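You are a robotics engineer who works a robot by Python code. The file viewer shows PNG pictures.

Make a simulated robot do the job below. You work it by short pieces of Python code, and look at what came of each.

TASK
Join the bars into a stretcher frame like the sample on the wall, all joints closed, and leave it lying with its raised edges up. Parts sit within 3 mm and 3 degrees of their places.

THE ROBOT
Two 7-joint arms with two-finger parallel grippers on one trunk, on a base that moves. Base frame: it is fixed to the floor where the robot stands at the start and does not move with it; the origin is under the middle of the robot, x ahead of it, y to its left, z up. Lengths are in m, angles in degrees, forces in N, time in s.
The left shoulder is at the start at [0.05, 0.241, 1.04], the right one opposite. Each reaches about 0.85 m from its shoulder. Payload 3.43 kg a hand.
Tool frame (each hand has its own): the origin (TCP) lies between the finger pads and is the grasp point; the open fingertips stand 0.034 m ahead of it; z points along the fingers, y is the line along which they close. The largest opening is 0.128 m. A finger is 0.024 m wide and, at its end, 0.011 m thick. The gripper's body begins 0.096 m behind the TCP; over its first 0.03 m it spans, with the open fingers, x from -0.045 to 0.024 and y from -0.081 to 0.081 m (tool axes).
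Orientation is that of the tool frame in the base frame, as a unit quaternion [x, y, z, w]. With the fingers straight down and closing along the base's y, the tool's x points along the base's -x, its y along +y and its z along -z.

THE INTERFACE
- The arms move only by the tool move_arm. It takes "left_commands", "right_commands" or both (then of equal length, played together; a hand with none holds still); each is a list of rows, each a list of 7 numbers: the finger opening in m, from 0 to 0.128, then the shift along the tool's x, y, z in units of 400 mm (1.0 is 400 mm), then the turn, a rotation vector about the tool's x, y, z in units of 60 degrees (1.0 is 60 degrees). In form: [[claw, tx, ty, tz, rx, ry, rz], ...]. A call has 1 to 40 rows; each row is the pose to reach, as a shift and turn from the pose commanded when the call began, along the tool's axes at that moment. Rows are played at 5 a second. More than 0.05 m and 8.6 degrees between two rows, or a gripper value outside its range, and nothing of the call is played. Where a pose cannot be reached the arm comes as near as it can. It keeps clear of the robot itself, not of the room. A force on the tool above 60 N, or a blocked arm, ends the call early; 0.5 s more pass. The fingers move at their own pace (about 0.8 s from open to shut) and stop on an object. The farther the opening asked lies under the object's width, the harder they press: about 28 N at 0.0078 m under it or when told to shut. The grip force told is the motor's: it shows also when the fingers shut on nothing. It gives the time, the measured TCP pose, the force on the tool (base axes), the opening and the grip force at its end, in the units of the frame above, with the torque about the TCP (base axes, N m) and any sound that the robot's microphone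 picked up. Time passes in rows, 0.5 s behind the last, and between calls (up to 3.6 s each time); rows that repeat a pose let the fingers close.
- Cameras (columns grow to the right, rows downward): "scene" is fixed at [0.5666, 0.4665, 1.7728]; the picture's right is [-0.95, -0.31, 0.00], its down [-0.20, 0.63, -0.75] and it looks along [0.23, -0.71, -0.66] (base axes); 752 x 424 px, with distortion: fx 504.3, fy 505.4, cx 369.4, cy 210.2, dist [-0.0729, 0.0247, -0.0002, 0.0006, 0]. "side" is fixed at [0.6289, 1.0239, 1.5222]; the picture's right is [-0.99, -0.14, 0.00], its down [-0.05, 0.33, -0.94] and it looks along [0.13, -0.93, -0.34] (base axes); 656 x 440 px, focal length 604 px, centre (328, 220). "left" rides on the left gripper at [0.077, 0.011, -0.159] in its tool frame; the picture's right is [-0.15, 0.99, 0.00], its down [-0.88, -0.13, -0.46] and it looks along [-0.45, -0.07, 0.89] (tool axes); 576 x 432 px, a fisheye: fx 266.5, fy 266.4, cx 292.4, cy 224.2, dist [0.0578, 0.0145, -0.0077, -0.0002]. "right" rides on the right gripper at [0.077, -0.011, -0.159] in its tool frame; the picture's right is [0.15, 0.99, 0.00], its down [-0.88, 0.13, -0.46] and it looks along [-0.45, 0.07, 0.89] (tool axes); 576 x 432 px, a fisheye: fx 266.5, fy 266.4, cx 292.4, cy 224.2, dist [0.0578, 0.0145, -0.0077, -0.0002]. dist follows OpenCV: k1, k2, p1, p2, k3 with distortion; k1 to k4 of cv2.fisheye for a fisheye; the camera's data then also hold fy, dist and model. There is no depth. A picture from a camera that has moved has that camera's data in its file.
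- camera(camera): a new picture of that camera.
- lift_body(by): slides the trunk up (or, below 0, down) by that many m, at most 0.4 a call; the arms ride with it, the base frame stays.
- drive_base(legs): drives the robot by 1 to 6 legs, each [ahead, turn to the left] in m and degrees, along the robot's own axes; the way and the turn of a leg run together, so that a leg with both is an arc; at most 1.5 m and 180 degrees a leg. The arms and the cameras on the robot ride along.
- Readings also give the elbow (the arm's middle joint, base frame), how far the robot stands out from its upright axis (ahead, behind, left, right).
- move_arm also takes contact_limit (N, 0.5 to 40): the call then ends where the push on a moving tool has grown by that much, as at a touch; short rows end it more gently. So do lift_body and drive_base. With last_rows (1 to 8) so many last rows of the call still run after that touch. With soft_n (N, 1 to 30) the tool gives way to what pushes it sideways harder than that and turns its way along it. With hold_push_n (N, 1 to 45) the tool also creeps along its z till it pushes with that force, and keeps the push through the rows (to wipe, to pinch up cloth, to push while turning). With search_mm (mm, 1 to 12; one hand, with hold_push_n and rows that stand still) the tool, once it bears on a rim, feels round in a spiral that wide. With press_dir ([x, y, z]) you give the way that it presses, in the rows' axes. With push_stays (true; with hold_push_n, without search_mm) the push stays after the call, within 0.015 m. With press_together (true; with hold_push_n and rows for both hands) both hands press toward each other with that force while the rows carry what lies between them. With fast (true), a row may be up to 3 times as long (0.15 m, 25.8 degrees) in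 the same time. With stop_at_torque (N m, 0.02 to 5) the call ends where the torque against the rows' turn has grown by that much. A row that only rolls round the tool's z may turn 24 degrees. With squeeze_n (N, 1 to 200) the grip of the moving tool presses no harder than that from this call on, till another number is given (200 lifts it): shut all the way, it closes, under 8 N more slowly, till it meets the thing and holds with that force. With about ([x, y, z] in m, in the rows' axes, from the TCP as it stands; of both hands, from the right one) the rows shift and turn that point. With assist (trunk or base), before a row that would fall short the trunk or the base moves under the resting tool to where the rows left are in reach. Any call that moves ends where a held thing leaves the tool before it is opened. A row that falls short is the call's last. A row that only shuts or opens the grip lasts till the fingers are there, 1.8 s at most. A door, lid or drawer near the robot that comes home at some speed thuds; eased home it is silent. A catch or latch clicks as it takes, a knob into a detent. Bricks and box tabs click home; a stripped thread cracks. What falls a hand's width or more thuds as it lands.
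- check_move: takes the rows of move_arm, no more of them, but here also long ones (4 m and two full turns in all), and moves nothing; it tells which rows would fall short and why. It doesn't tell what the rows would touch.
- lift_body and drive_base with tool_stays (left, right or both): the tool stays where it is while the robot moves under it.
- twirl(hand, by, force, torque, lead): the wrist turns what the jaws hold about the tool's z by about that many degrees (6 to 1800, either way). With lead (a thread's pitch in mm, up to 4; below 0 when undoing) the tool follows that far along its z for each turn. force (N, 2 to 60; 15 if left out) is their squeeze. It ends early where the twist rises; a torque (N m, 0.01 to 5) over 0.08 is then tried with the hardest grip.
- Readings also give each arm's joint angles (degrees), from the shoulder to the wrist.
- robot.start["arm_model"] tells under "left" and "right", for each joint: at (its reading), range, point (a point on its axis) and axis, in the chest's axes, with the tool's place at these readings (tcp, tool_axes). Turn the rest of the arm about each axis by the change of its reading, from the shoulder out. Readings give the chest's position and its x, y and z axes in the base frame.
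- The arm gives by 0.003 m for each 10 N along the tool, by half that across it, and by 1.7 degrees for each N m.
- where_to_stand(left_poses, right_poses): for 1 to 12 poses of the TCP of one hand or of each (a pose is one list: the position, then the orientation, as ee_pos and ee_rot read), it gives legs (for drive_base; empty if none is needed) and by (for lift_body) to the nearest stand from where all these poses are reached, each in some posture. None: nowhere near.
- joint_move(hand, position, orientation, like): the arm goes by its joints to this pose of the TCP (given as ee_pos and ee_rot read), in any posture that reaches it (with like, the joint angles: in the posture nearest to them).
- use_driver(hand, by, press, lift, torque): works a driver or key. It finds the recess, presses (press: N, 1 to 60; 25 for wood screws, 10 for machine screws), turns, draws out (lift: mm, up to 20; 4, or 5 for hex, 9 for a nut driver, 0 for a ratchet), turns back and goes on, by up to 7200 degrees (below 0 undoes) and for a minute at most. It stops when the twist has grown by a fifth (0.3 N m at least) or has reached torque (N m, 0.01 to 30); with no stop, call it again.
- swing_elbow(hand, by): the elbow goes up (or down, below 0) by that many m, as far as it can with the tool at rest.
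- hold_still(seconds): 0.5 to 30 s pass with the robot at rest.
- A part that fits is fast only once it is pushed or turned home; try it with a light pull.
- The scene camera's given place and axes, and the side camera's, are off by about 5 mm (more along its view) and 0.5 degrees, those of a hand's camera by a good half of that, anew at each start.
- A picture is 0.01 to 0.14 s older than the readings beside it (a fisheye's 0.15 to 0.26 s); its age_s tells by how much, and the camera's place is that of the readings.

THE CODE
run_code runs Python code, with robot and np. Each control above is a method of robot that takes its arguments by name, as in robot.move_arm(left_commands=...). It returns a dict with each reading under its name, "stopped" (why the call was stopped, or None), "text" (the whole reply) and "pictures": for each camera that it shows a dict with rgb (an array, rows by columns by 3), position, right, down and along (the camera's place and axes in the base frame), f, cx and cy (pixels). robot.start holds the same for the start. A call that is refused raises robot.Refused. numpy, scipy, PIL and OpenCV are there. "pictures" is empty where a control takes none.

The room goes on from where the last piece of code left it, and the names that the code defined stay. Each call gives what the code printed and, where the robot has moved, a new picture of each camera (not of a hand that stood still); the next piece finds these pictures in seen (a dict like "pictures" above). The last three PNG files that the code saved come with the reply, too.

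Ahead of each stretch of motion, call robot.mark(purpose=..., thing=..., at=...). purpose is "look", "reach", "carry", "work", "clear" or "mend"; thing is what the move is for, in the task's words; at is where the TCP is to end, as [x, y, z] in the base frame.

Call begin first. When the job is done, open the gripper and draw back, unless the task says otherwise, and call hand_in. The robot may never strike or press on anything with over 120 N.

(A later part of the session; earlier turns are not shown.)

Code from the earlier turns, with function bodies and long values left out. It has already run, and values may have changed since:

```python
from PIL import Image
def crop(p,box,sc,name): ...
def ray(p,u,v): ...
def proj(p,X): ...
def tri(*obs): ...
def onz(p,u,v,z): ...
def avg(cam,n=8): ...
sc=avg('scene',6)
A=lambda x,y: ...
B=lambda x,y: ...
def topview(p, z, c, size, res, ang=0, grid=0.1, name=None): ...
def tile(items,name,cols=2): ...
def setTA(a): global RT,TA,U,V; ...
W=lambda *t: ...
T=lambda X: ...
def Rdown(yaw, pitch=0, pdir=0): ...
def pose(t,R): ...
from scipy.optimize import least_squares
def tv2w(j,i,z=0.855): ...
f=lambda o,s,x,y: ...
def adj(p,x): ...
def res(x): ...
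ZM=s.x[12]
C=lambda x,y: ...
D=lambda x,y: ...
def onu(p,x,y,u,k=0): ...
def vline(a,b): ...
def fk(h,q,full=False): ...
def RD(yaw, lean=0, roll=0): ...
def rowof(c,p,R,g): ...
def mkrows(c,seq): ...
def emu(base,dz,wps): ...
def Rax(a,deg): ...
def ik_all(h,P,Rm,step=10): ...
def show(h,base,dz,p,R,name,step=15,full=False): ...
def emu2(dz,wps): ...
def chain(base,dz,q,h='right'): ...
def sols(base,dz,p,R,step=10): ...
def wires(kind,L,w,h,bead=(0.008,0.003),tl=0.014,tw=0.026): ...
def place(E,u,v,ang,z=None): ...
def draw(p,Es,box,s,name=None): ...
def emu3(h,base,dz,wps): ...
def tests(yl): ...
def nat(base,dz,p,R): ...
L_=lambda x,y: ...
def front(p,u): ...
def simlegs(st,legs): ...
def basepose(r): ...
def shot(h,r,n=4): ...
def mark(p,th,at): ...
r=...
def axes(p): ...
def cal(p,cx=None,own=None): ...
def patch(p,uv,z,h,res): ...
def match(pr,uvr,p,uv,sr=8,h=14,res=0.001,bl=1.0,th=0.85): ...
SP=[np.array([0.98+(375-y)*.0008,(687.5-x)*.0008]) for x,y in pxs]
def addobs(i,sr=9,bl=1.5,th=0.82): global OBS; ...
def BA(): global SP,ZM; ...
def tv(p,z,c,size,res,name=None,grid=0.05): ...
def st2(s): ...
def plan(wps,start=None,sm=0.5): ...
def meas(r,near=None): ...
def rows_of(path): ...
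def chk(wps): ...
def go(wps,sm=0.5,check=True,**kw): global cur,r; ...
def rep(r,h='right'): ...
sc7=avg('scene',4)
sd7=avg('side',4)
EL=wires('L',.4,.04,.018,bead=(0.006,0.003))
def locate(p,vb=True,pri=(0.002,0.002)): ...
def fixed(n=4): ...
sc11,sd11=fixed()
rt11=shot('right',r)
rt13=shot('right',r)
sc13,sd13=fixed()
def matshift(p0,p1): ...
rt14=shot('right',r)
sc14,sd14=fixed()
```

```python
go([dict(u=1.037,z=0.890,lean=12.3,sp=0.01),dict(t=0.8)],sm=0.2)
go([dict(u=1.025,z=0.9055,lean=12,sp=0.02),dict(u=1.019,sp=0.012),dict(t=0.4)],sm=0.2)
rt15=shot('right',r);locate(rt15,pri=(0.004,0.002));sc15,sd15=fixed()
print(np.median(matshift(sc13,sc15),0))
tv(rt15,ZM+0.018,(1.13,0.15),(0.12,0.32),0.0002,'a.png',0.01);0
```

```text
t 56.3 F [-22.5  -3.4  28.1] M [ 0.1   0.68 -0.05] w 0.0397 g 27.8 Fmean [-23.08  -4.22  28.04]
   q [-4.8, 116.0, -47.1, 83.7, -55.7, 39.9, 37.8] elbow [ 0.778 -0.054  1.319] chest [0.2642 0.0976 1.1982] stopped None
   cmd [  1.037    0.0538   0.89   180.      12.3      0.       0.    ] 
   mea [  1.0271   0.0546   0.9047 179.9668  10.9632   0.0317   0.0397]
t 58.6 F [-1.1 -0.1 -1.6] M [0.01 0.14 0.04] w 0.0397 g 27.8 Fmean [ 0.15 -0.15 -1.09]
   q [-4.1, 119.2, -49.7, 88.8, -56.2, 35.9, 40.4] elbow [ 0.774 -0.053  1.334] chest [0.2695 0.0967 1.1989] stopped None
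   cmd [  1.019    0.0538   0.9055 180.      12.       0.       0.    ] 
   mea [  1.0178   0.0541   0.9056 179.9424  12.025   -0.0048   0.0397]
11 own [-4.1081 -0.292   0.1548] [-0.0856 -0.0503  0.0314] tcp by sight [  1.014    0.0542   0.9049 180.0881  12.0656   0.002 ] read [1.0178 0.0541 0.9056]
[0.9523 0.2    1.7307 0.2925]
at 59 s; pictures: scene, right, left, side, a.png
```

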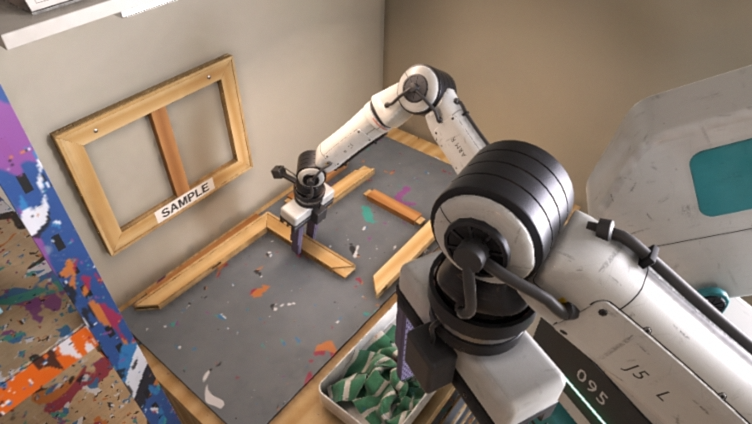

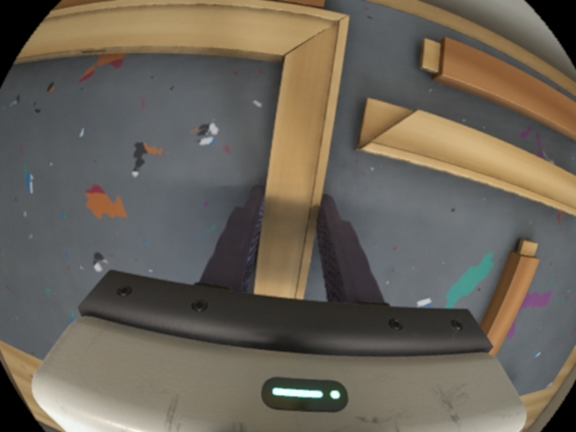

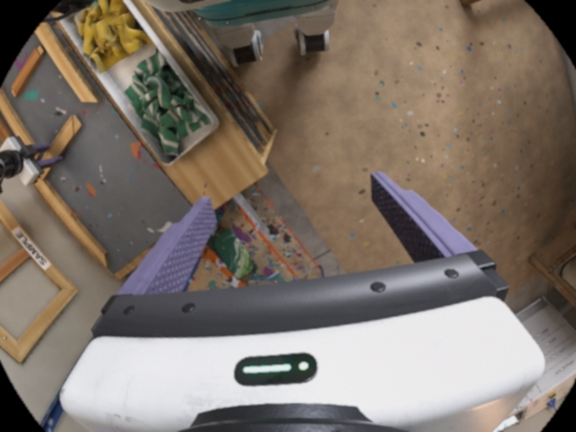

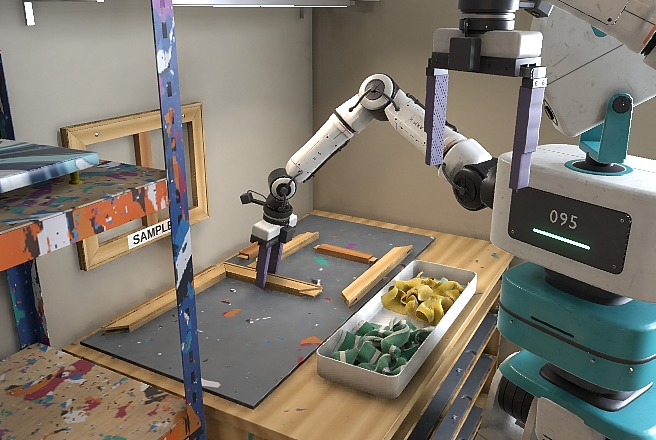

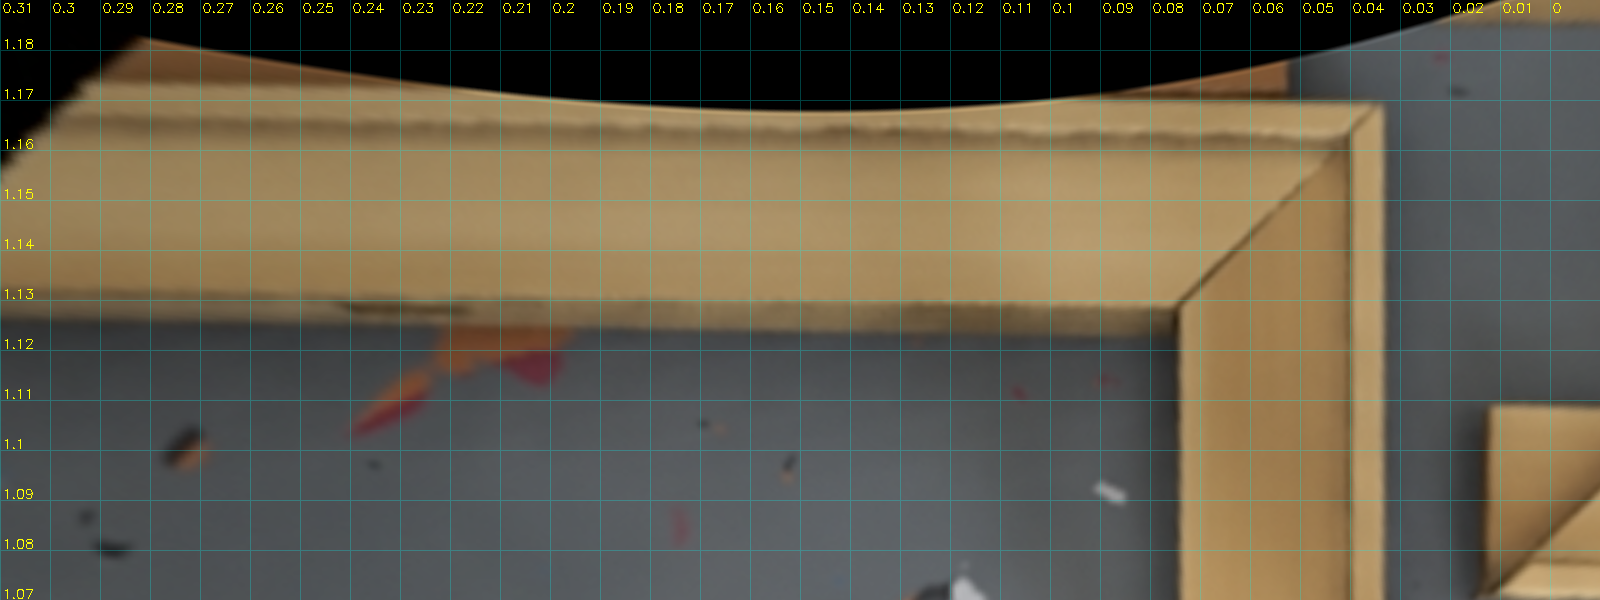

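```python
SP0=np.array(SP)
def update_mat(p):
    global SP,MT
    a=[];b=[]
    for uv0,uv in zip(SP0,SP):
        m=match(cal(sc),uv0,cal(p),uv,sr=7,bl=1.0,th=0.93)
        if m is not None:a.append(uv0);b.append(T(onz(cal(p),*m,ZM))[:2])
    a=np.array(a);b=np.array(b);c0=np.array([1.175,0.22])
    tf=lambda x,P:(P-c0)@np.array([[np.cos(x[2]),np.sin(x[2])],[-np.sin(x[2]),np.cos(x[2])]])+c0+x[:2]
    s=least_squares(lambda x:((tf(x,a)-b)/0.0002).ravel(),np.array([0.003,0,0]),loss='soft_l1',x_scale=0.001)
    SP=list(tf(s.x,SP0));MT=s.x;print('board shift mm',s.x[:2]*1000,'turn',np.degrees(s.x[2]).round(3),len(a))
update_mat(sc15)
go([dict(u=1.0235,z=0.9045,lean=11.5,sp=0.01),dict(u=1.027,lean=11.7,sp=0.008),dict(t=0.4)],sm=0.2)
rt16=shot('right',r);locate(rt16)
tv(rt16,ZM+0.018,(1.05,0.15),(0.28,0.32),0.00025,'a.png',0.02);0
```

```text
board shift mm [ 4.6536 -0.0033] turn -0.131 31
t 60.5 F [-2.5  0.   0.6] M [-0.   -0.02  0.  ] w 0.0397 g 28.1 Fmean [-1.67  0.38 -0.11]
   q [-4.4, 117.8, -48.5, 86.3, -56.1, 37.6, 39.3] elbow [ 0.775 -0.055  1.331] chest [0.2692 0.0967 1.1989] stopped None
   cmd [  1.027    0.0538   0.9045 180.      11.7      0.       0.    ] 
   mea [  1.0258   0.0554   0.9054 180.0503  11.8029  -0.0577   0.0397]
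12 own [-0.1141 -0.176   0.632 ] [ 0.0734 -0.0602  0.02  ] tcp by sight [  1.0258   0.0546   0.9047 180.0778  11.881    0.0265] read [1.0258 0.0554 0.9054]
at 60 s; pictures: scene, right, side, a.png
```

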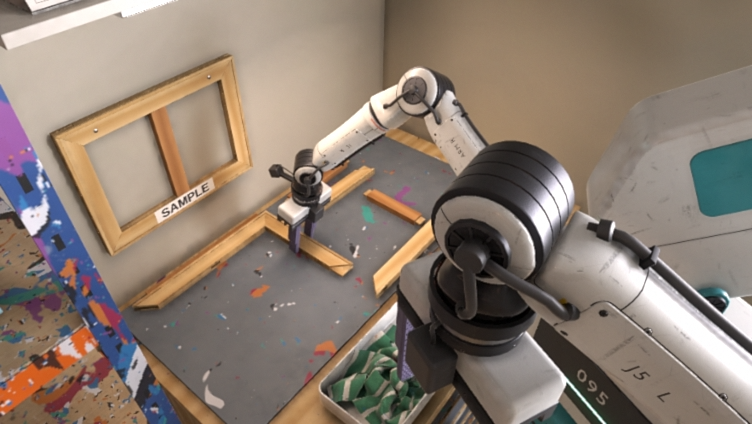

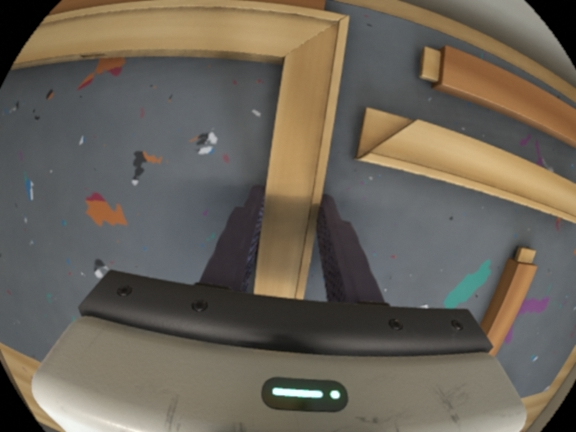

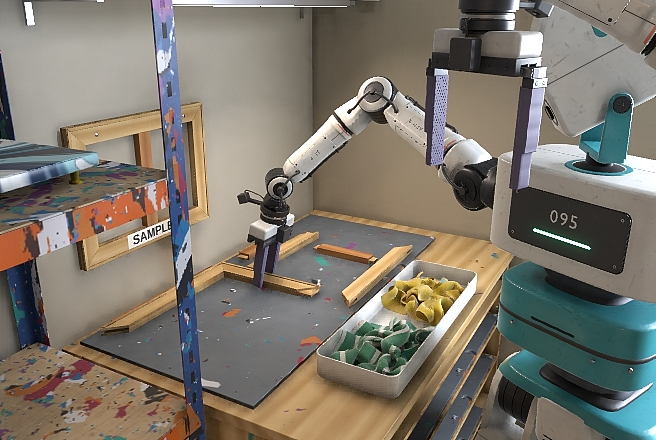

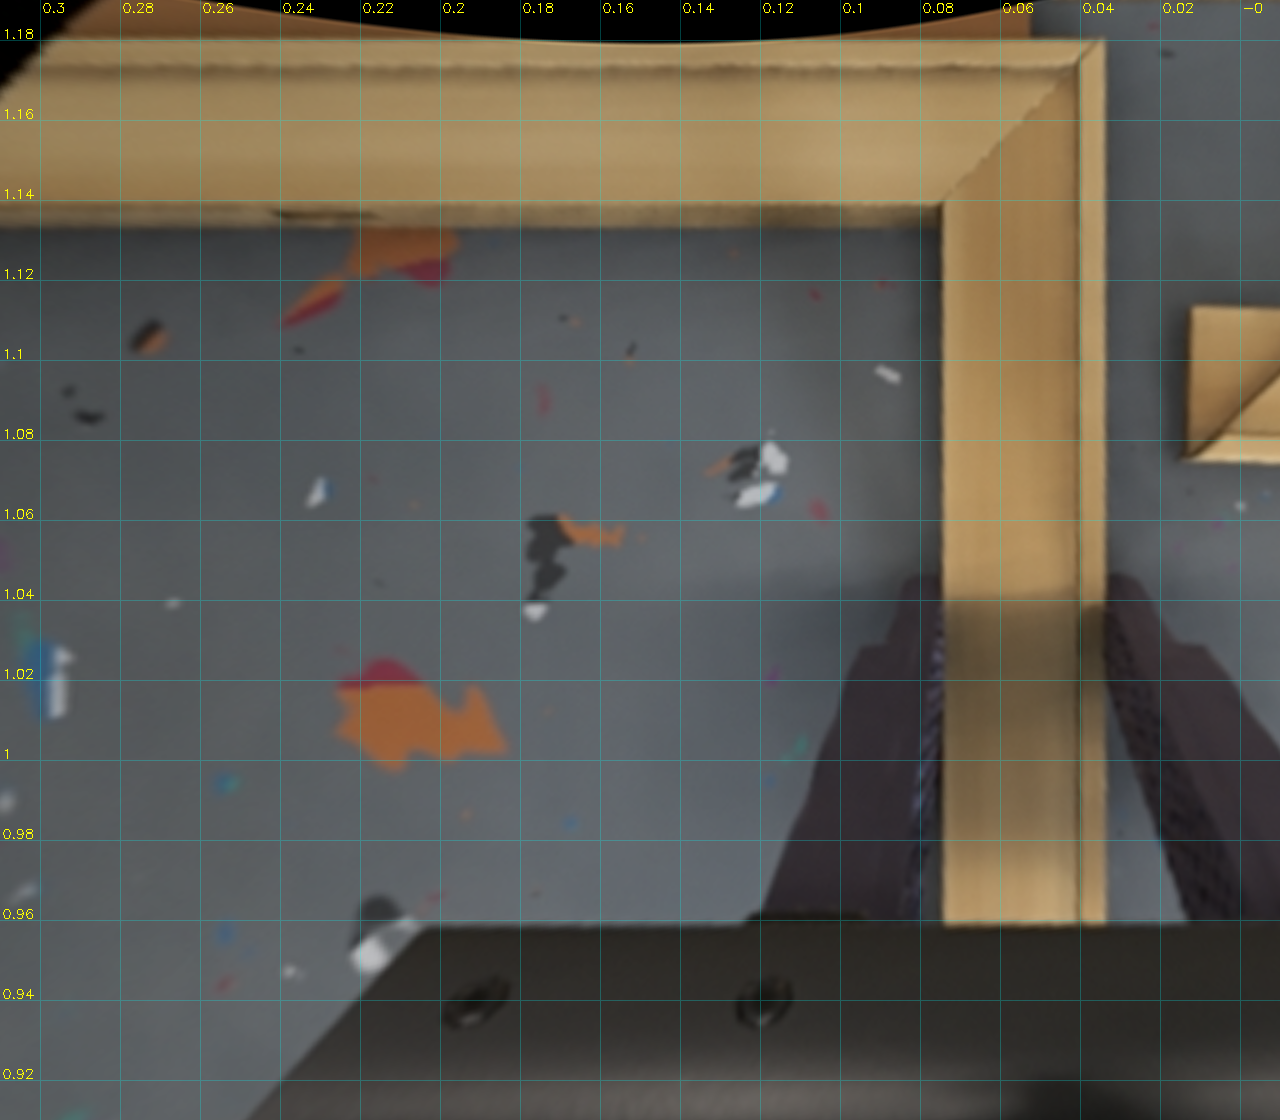

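```python
up=[dict(g=0.06,t=0.2),dict(z=0.96)]
s1=[dict(u=1.08,v=-0.146,yaw=268.5,lean=13,roll=-8),dict(u=1.086,z=0.911),dict(u=1.058,roll=0,z=0.906),dict(z=0.95),dict(u=0.975,v=0.415,yaw=180),dict(z=0.906),dict(u=1.03)]
print('S1',chk(up+s1))
b=[dict(u=1.15,v=-0.15,z=0.96,yaw=270,lean=0,roll=-28),dict(u=1.186,z=0.935),dict(z=0.909),dict(u=1.09,roll=-10),dict(z=0.95),dict(u=1.066,roll=0),dict(z=0.905),dict(z=0.95),dict(u=0.99,v=0.2345,yaw=180),dict(z=0.905),dict(u=1.035)]
print('B',chk(up+b))
for y,v0,v1 in((270,-0.17,0.19),(90,-0.09,0.275)):
    l2=[dict(u=0.8,v=v0,yaw=y,lean=0),dict(z=0.905),dict(z=0.93),dict(u=0.83,v=v1),dict(z=0.905),dict(u=0.9)]
    print('L2',y,chk(up+l2))
```

```text
S1 every row is in reach
B every row is in reach
L2 270 every row is in reach
L2 90 right hand would fall short: row 15, 16 (row 15: joint 2 at its end (1 is at the shoulder); short by 0.006 m and 2.0 degrees; another posture of the arm reaches the last pose; with assist the robot looks for a place from which the rows are in reach)
at 60 s; pictures: scene, side
```

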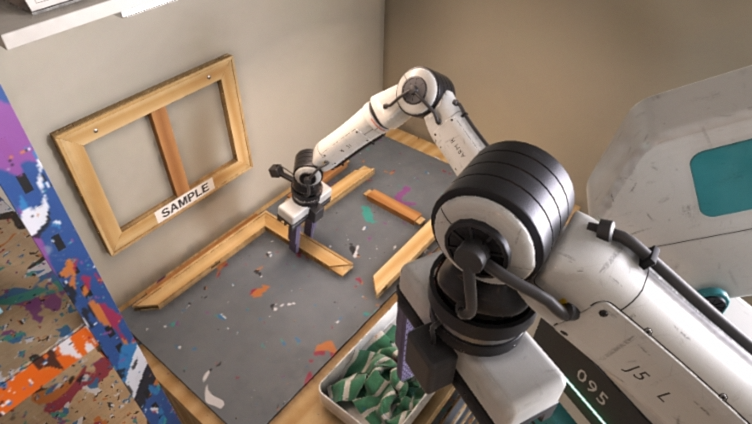

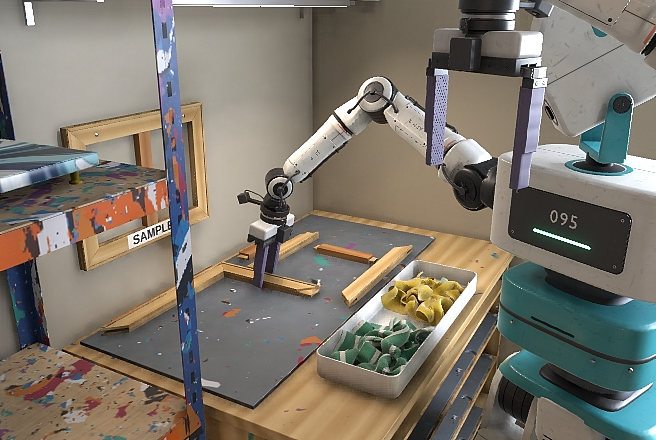

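```python
def tips(s):
    R=RD(*s[3:6]);g=s[6]/2
    return np.array([s[:3]+R.apply([x,y,0.034]) for y in(-g-.011,-g,g,g+.011) for x in(-.012,.012)])
def zfor(yaw,lean,roll,g,clear=0.0025): return ZM+clear-tips(np.array([0,0,0,yaw,lean,roll,g]))[:,2].min()
print(ZM,zfor(268.5,13,-8,0.056),zfor(268.5,13,0,0.056),zfor(180,12,0,0.04))
mark('clear','right short bar',(1.02,0.054,0.955))
go([dict(u=1.0262,g=0.06,t=0.2)],sm=0)
mark('reach','left short bar',(1.087,-0.146,0.91))
go([dict(u=1.022,z=0.955,sp=0.1),dict(u=1.083,v=-0.146,z=0.95,yaw=268.5,lean=13,roll=-8,g=0.056)])
rt17=shot('right',r);locate(rt17);sc17,sd17=fixed()
tv(rt17,ZM+0.018,(1.06,-0.1),(0.34,0.42),0.0003,'a.png',0.02);0
```

```text
0.8669311132991727 0.910338183508385 0.905259108153997 0.9051830720139352
t 61.2 F [-0.8  0.4  0. ] M [ 0.01  0.   -0.03] w 0.0595 g 0.1 Fmean None
   q [-4.4, 117.9, -48.5, 86.3, -56.1, 37.5, 39.3] elbow [ 0.776 -0.055  1.329] chest [0.2694 0.0968 1.1989] stopped None
   cmd [  1.0262   0.0538   0.9045 180.      11.7      0.       0.06  ] 
   mea [  1.0261   0.0556   0.9057 180.0524  11.915   -0.0372   0.0595]
t 65.0 F [ 0.4 -0.1 -1.3] M [-0.01 -0.01 -0.01] w 0.0565 g 0.0 Fmean None
   q [55.0, 106.3, -94.0, 36.7, -38.4, 70.8, -102.8] elbow [ 0.764 -0.137  1.236] chest [0.2692 0.0967 1.1989] stopped None
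   cmd [  1.083  -0.146   0.95  268.5    13.     -8.      0.056] 
   mea [  1.0844  -0.1462   0.9502 268.5767  13.0997  -7.9883   0.0565]
7 own [-0.4086  1.5295  0.131 ] [-0.0146  0.0214 -0.1567] tcp by sight [  1.0832  -0.1453   0.9501 268.4655  13.0635  -8.1015] read [ 1.0844 -0.1462  0.9502]
at 65 s; pictures: scene, right, side, a.png
```

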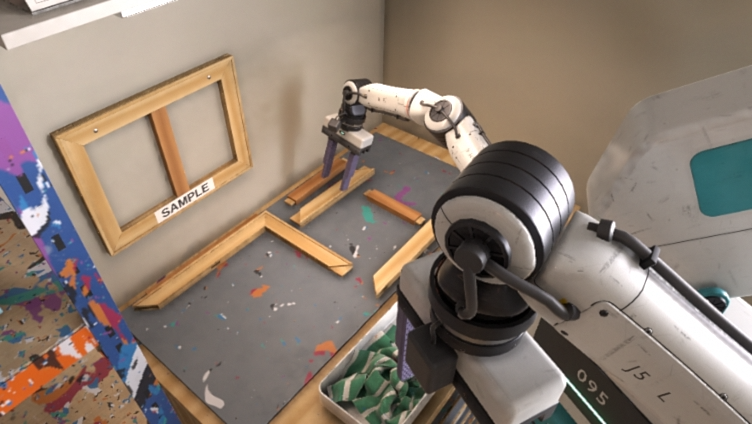

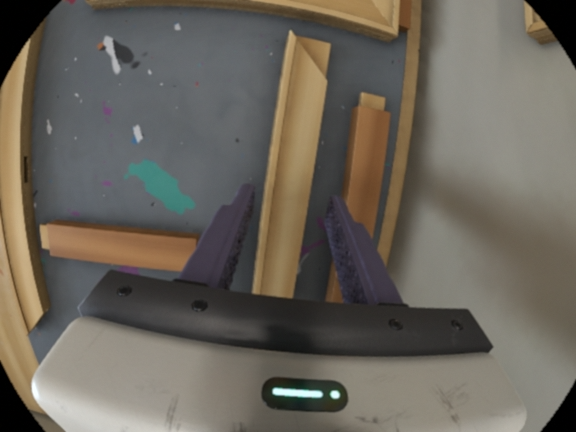

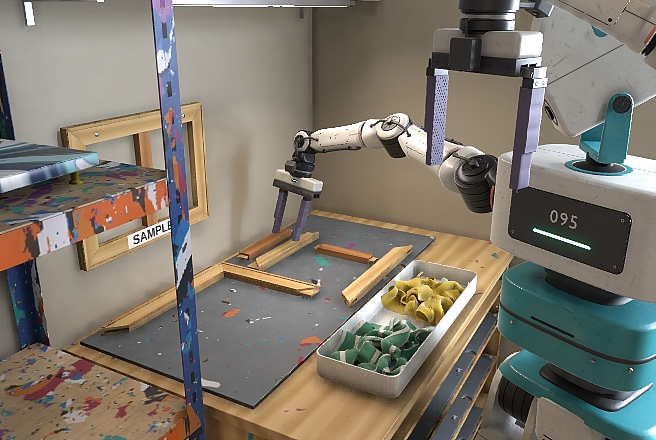

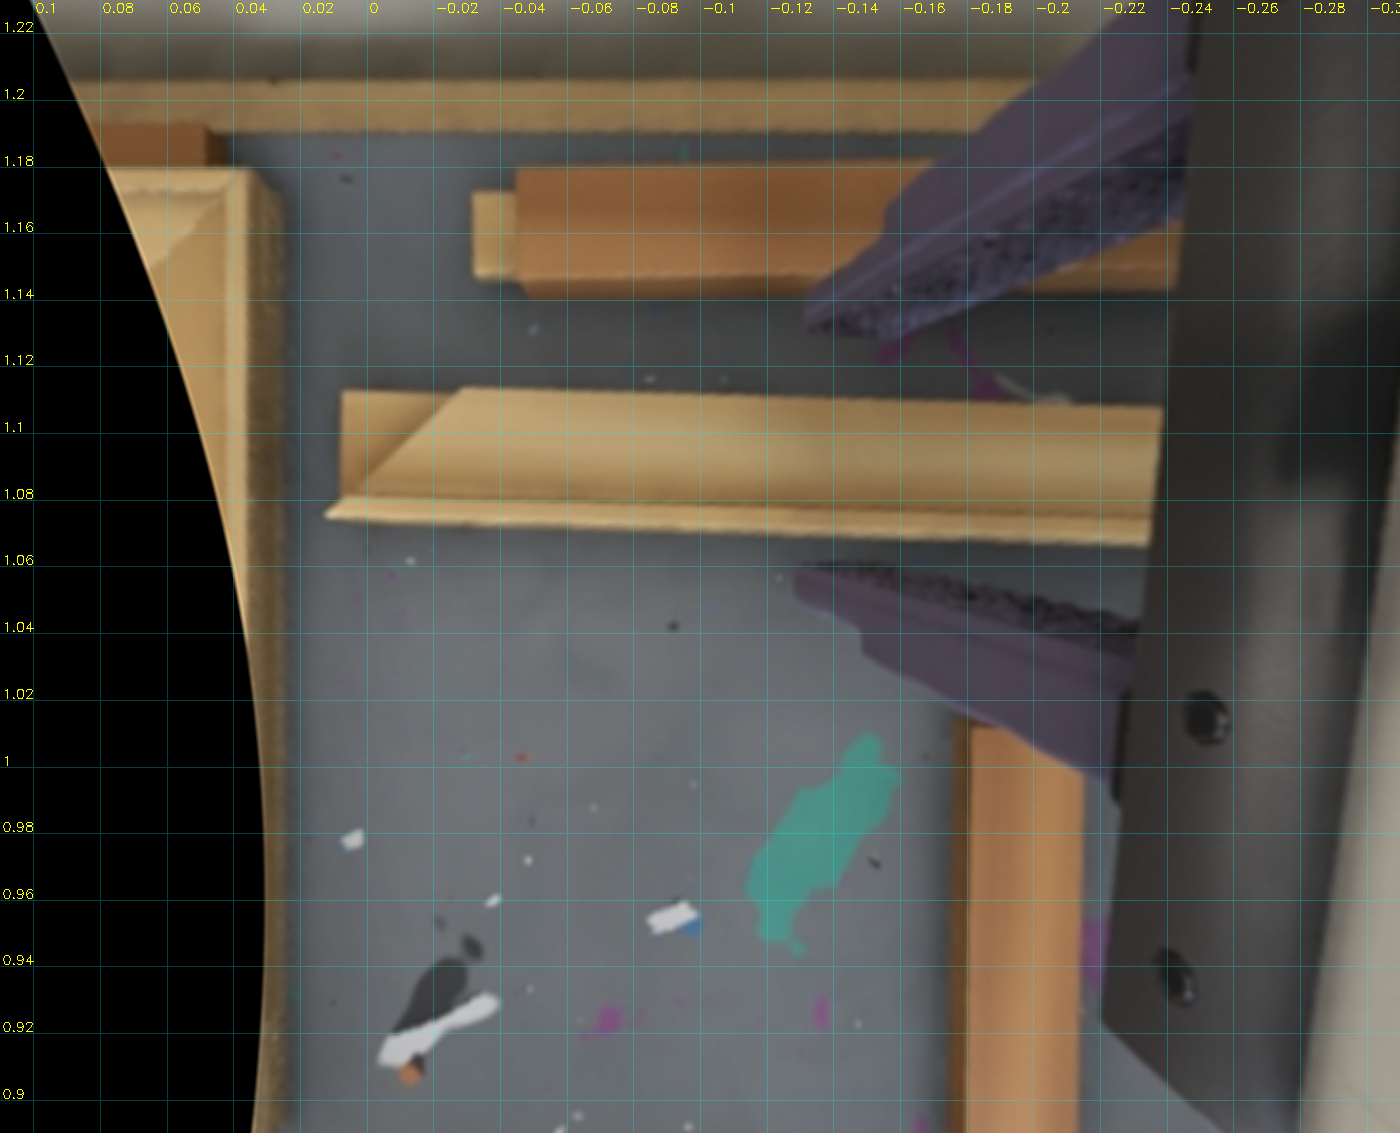

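```python
mark('reach','left short bar',(1.059,-0.144,0.9055))
go([dict(u=1.086,v=-0.145,z=0.9106,yaw=268.2,sp=0.06),dict(u=1.059,v=-0.144,z=0.9056,roll=0,g=0.046,sp=0.035)],sm=0.3)
go([dict(g=0.0,t=0.2)],sm=0)
rt18=shot('right',r);locate(rt18)
tv(rt18,ZM+0.018,(1.06,-0.09),(0.16,0.3),0.00025,'a.png',0.02)
print(chk([dict(z=0.95),dict(u=0.975,v=0.415,yaw=180),dict(z=0.906),dict(u=1.033)]))
```

```text
t 67.3 F [ 0.8 -0.  -0.3] M [-0.06  0.02  0.03] w 0.0458 g 0.1 Fmean None
   q [59.3, 99.8, -108.9, 29.6, -29.8, 75.7, -105.1] elbow [ 0.775 -0.118  1.212] chest [0.2696 0.097  1.1989] stopped None
   cmd [  1.059   -0.144    0.9056 268.2     13.       0.       0.046 ] 
   mea [  1.0578  -0.1433   0.9048 268.1522  12.9927   0.0352   0.0458]
t 68.3 F [ 0.3  1.1 -0.3] M [-0.03 -0.02  0.  ] w 0.0394 g 27.7 Fmean [0.03 0.04 0.15]
   q [59.4, 99.5, -109.2, 29.2, -29.6, 75.9, -105.3] elbow [ 0.777 -0.114  1.21 ] chest [0.2694 0.0968 1.1989] stopped None
   cmd [  1.059   -0.144    0.9056 268.2     13.       0.       0.    ] 
   mea [  1.0582  -0.1436   0.9049 268.1414  12.9296  -0.0596   0.0394]
6 own [ 0.2806 -0.9016 -0.2115] [-0.0469  0.0639 -0.029 ] tcp by sight [  1.0585  -0.1441   0.9051 268.1506  13.0285   0.0689] read [ 1.0582 -0.1436  0.9049]
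every row is in reach
at 68 s; pictures: scene, right, side, a.png
```

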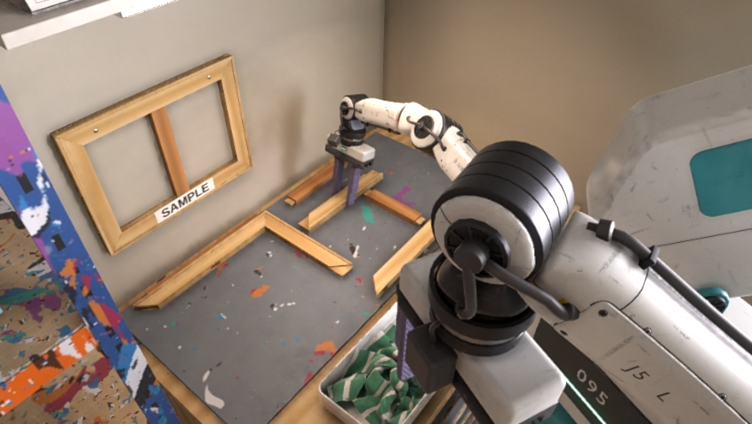

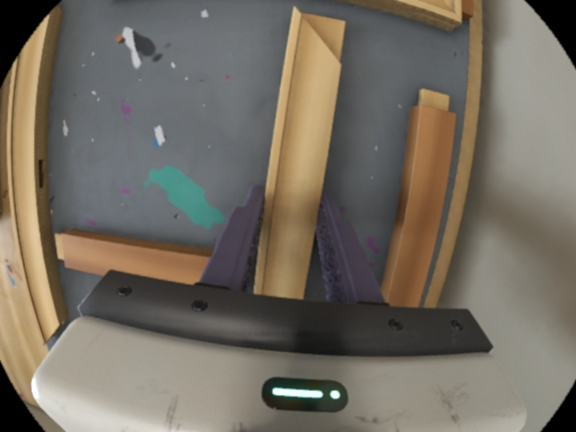

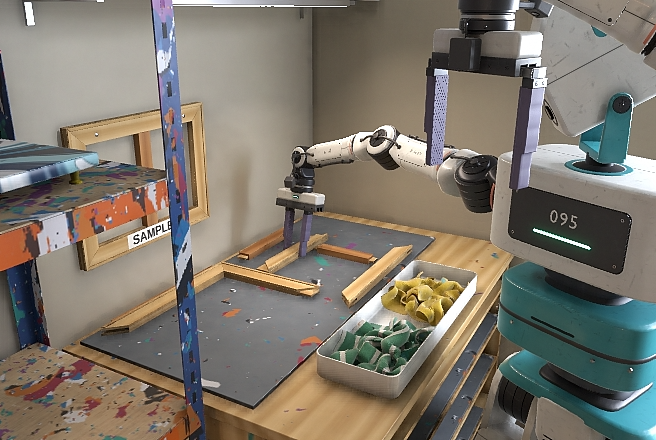

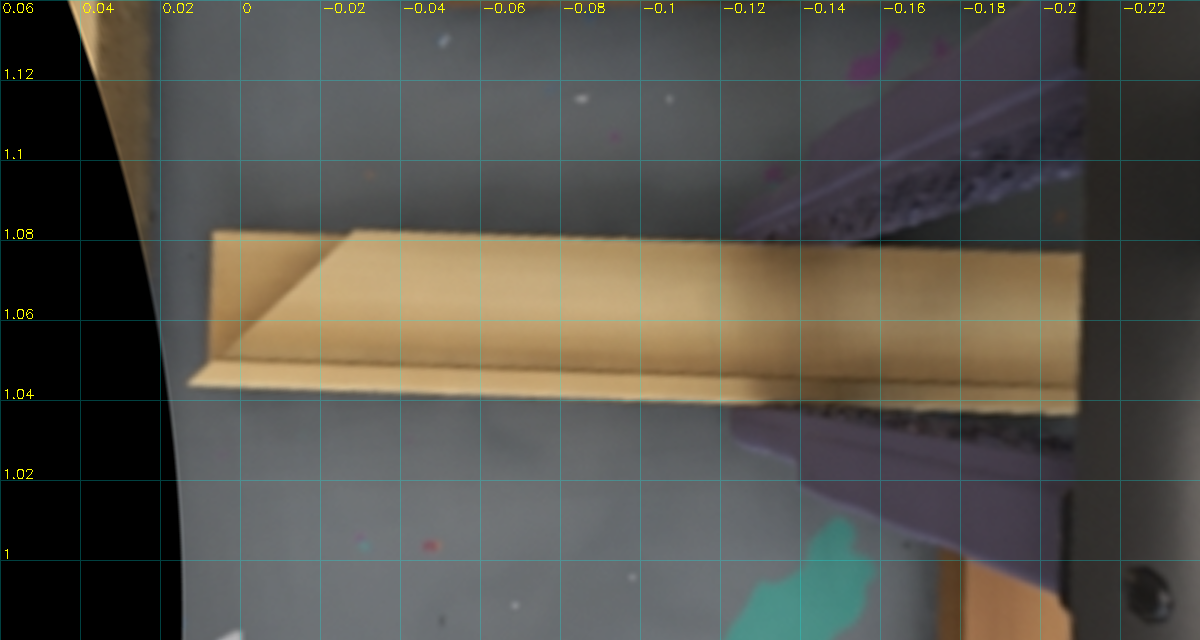

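```python
mark('carry','left short bar',(0.978,0.416,0.905))
go([dict(z=0.948,sp=0.1),dict(u=0.975,v=0.416,yaw=180,sp=0.19),dict(u=0.978,z=0.92,sp=0.07),dict(z=0.9053,sp=0.035),dict(t=0.3)])
rt19=shot('right',r);locate(rt19);sc19,sd19=fixed()
tv(rt19,ZM+0.012,(1.11,0.38),(0.1,0.2),0.00015,'a.png',0.01)
Ew=[place(EL,1.1595,0.2345,-90)]
Image.fromarray(np.hstack([draw(cal(sc17),Ew,(125,270,185,320),12),draw(cal(sd17),Ew,(92,300,152,350),12)])).save('b.png')
```

```text
t 73.6 F [0.1 0.  0.2] M [-0.02  0.05  0.  ] w 0.0394 g 27.9 Fmean [0.07 0.27 0.22]
   q [60.4, 42.3, -38.7, 54.5, -137.2, 93.9, 62.8] elbow [0.782 0.154 1.096] chest [0.2694 0.0967 1.1992] stopped None
   cmd [  0.978    0.416    0.9053 180.      13.       0.       0.    ] 
   mea [  0.9769   0.4152   0.9071 180.2687  13.1855   0.0529   0.0394]
11 own [ 0.82   -0.2478 -0.015 ] [-0.069   0.1299  0.0165] tcp by sight [  0.977    0.4167   0.9061 180.2524  13.1368   0.1839] read [0.9769 0.4152 0.9071]
at 74 s; pictures: scene, right, side, a.png, b.png
```

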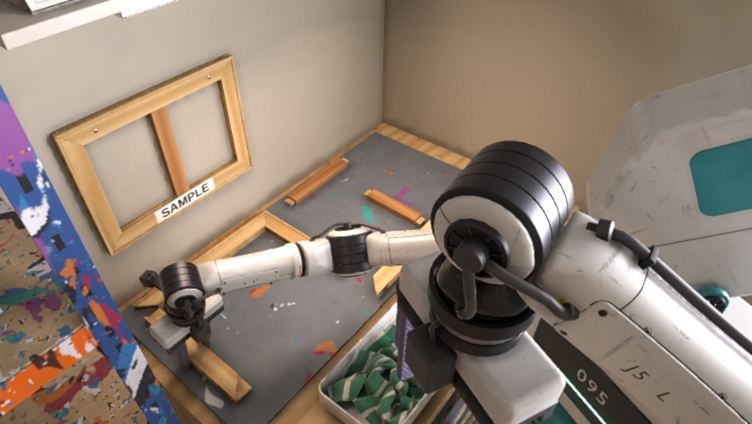

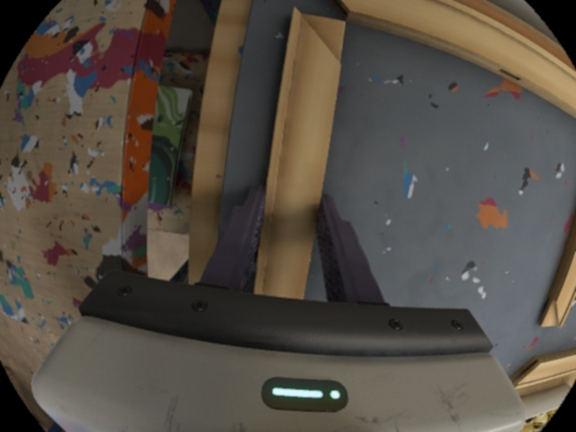

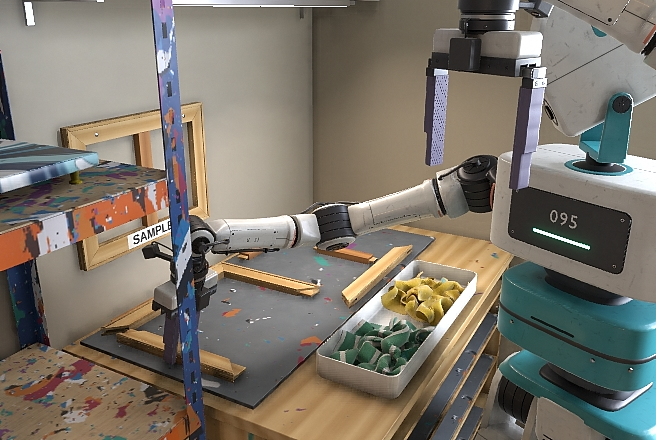

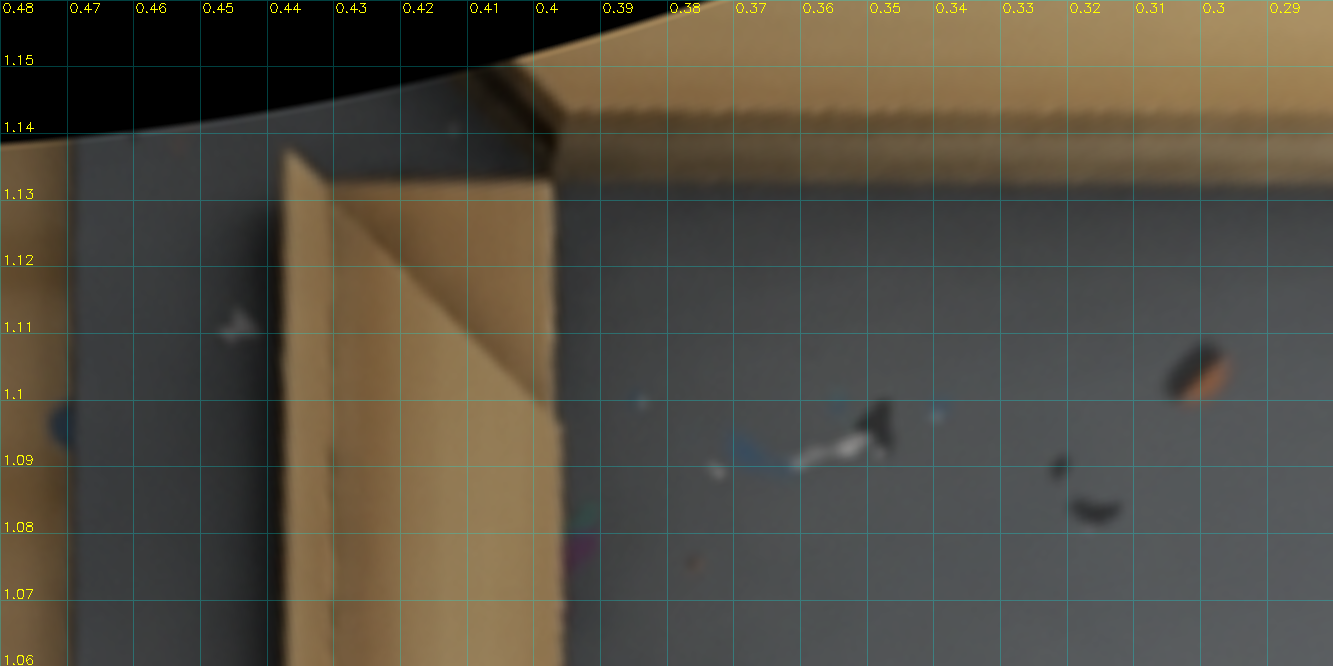

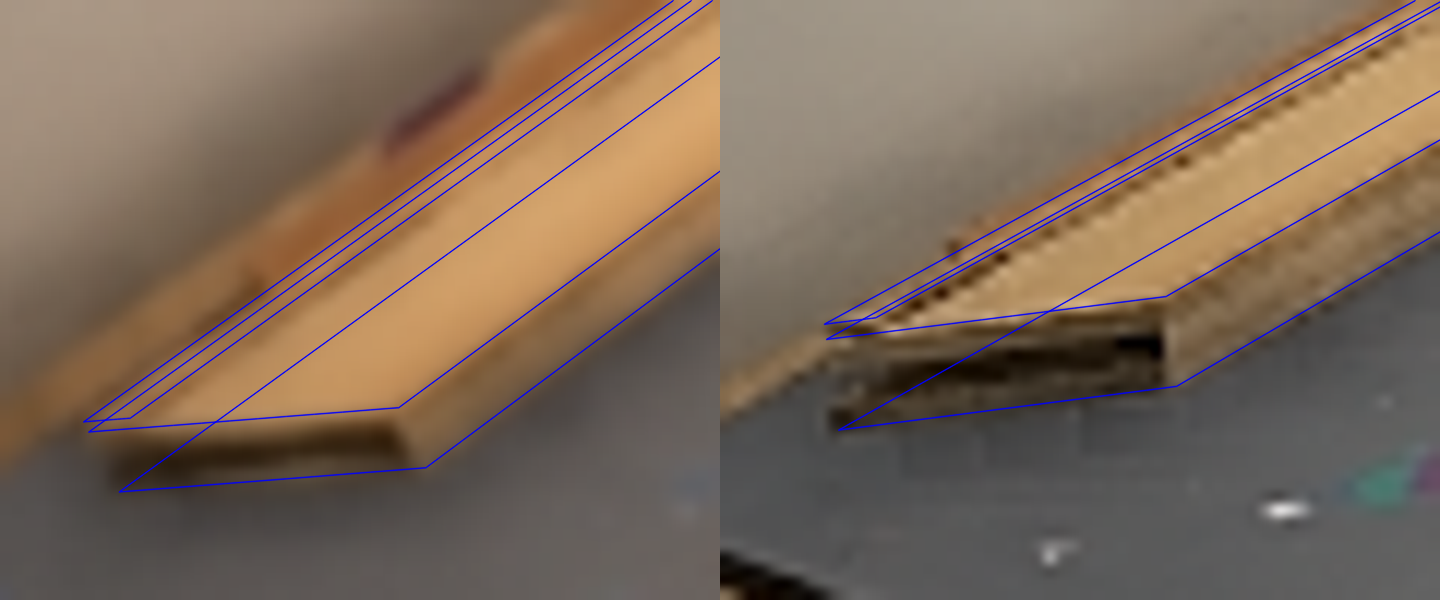

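```python
mark('work','left short bar',(1.024,0.417,0.905))
go([dict(u=0.983,v=0.4177,yaw=179.5,z=0.9049,lean=12.9,sp=0.012),dict(u=1.0,sp=0.02),dict(u=1.0235,v=0.417,sp=0.02)],sm=0.2,contact_limit=4)
rt20=shot('right',r);locate(rt20)
tv(rt20,ZM+0.018,(1.06,0.34),(0.26,0.26),0.00022,'a.png',0.02);0
```

```text
t 76.7 F [-0.5 -0.3  0.4] M [-0.07  0.1  -0.01] w 0.0394 g 27.8 Fmean None
   q [69.6, 37.3, -40.9, 33.0, -139.4, 86.4, 52.4] elbow [0.775 0.187 1.125] chest [0.2693 0.0966 1.1992] stopped None
   cmd [  1.0235   0.417    0.9049 179.5     12.9      0.       0.    ] 
   mea [  1.0228   0.4171   0.9049 179.7039  12.9494   0.0758   0.0394]
6 own [-0.8628  0.189   0.1355] [-0.0067  0.0324  0.0109] tcp by sight [  1.0203   0.418    0.9059 179.7086  13.0861   0.0905] read [1.0228 0.4171 0.9049]
at 77 s; pictures: scene, right, side, a.png
```

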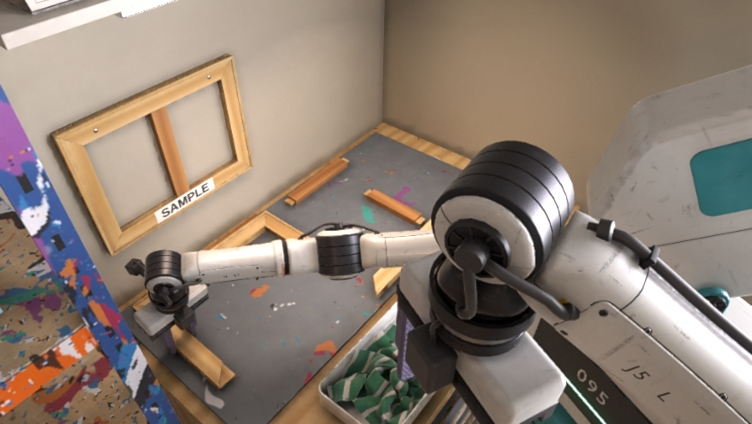

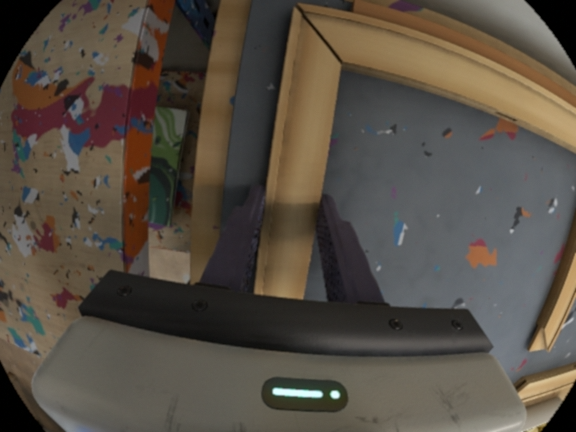

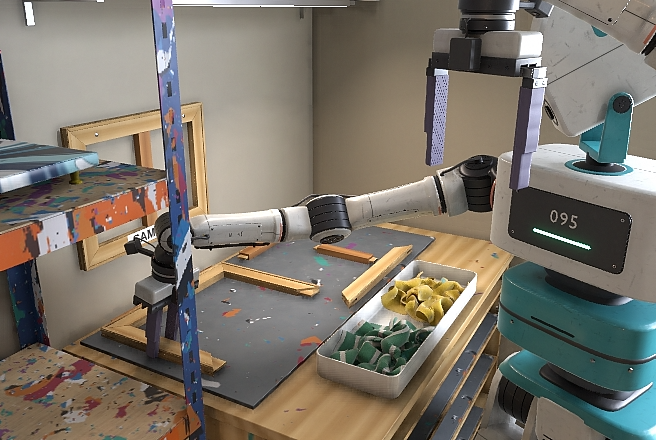

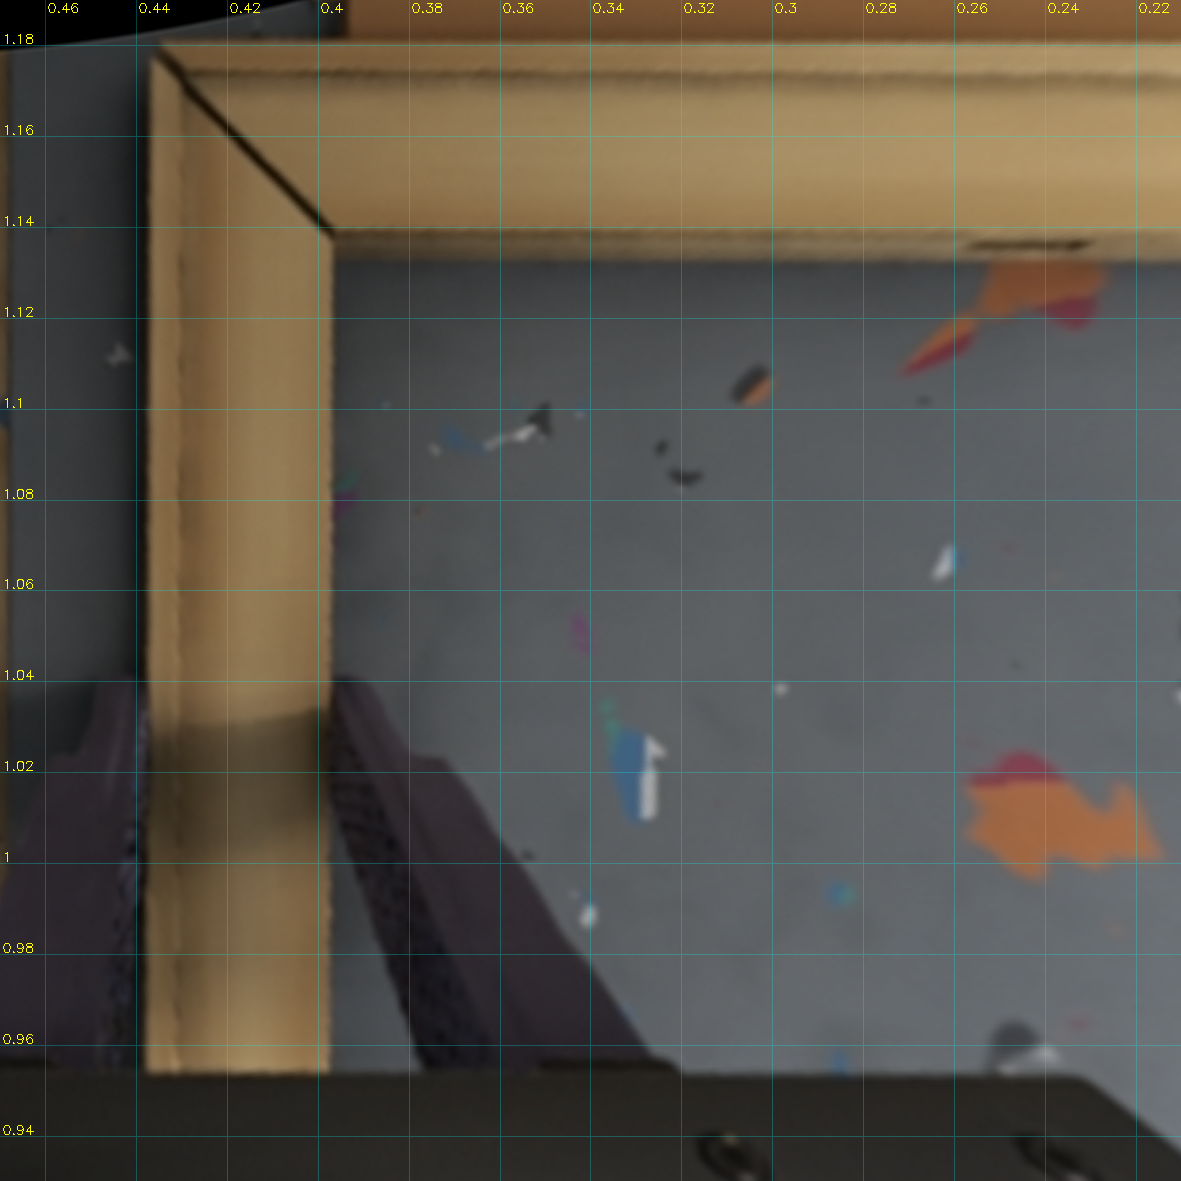

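```python
go([dict(u=1.0278,v=0.4163,sp=0.006),dict(t=0.5)],sm=0.1,contact_limit=7)
rt21=shot('right',r);locate(rt21)
tv(rt21,ZM+0.018,(1.03,0.24),(0.34,0.46),0.0003,'a.png',0.02);0
```

```text
t 78.2 F [-4.   1.4  1.3] M [-0.04 -0.07  0.18] w 0.0394 g 28.4 Fmean [-3.97  0.8   0.97]
   q [70.8, 36.5, -41.2, 29.9, -139.6, 85.2, 51.1] elbow [0.772 0.191 1.13 ] chest [0.269  0.0967 1.1992] stopped None
   cmd [  1.0278   0.4163   0.9049 179.5     12.9      0.       0.    ] 
   mea [  1.0254   0.4167   0.9055 179.7165  12.9286   0.1878   0.0394]
6 own [-1.0164 -0.1585  1.7918] [-0.0022  0.0154 -0.0323] tcp by sight [  1.0254   0.4183   0.9058 179.7862  13.0544   0.197 ] read [1.0254 0.4167 0.9055]
at 78 s; pictures: scene, right, side, a.png
```

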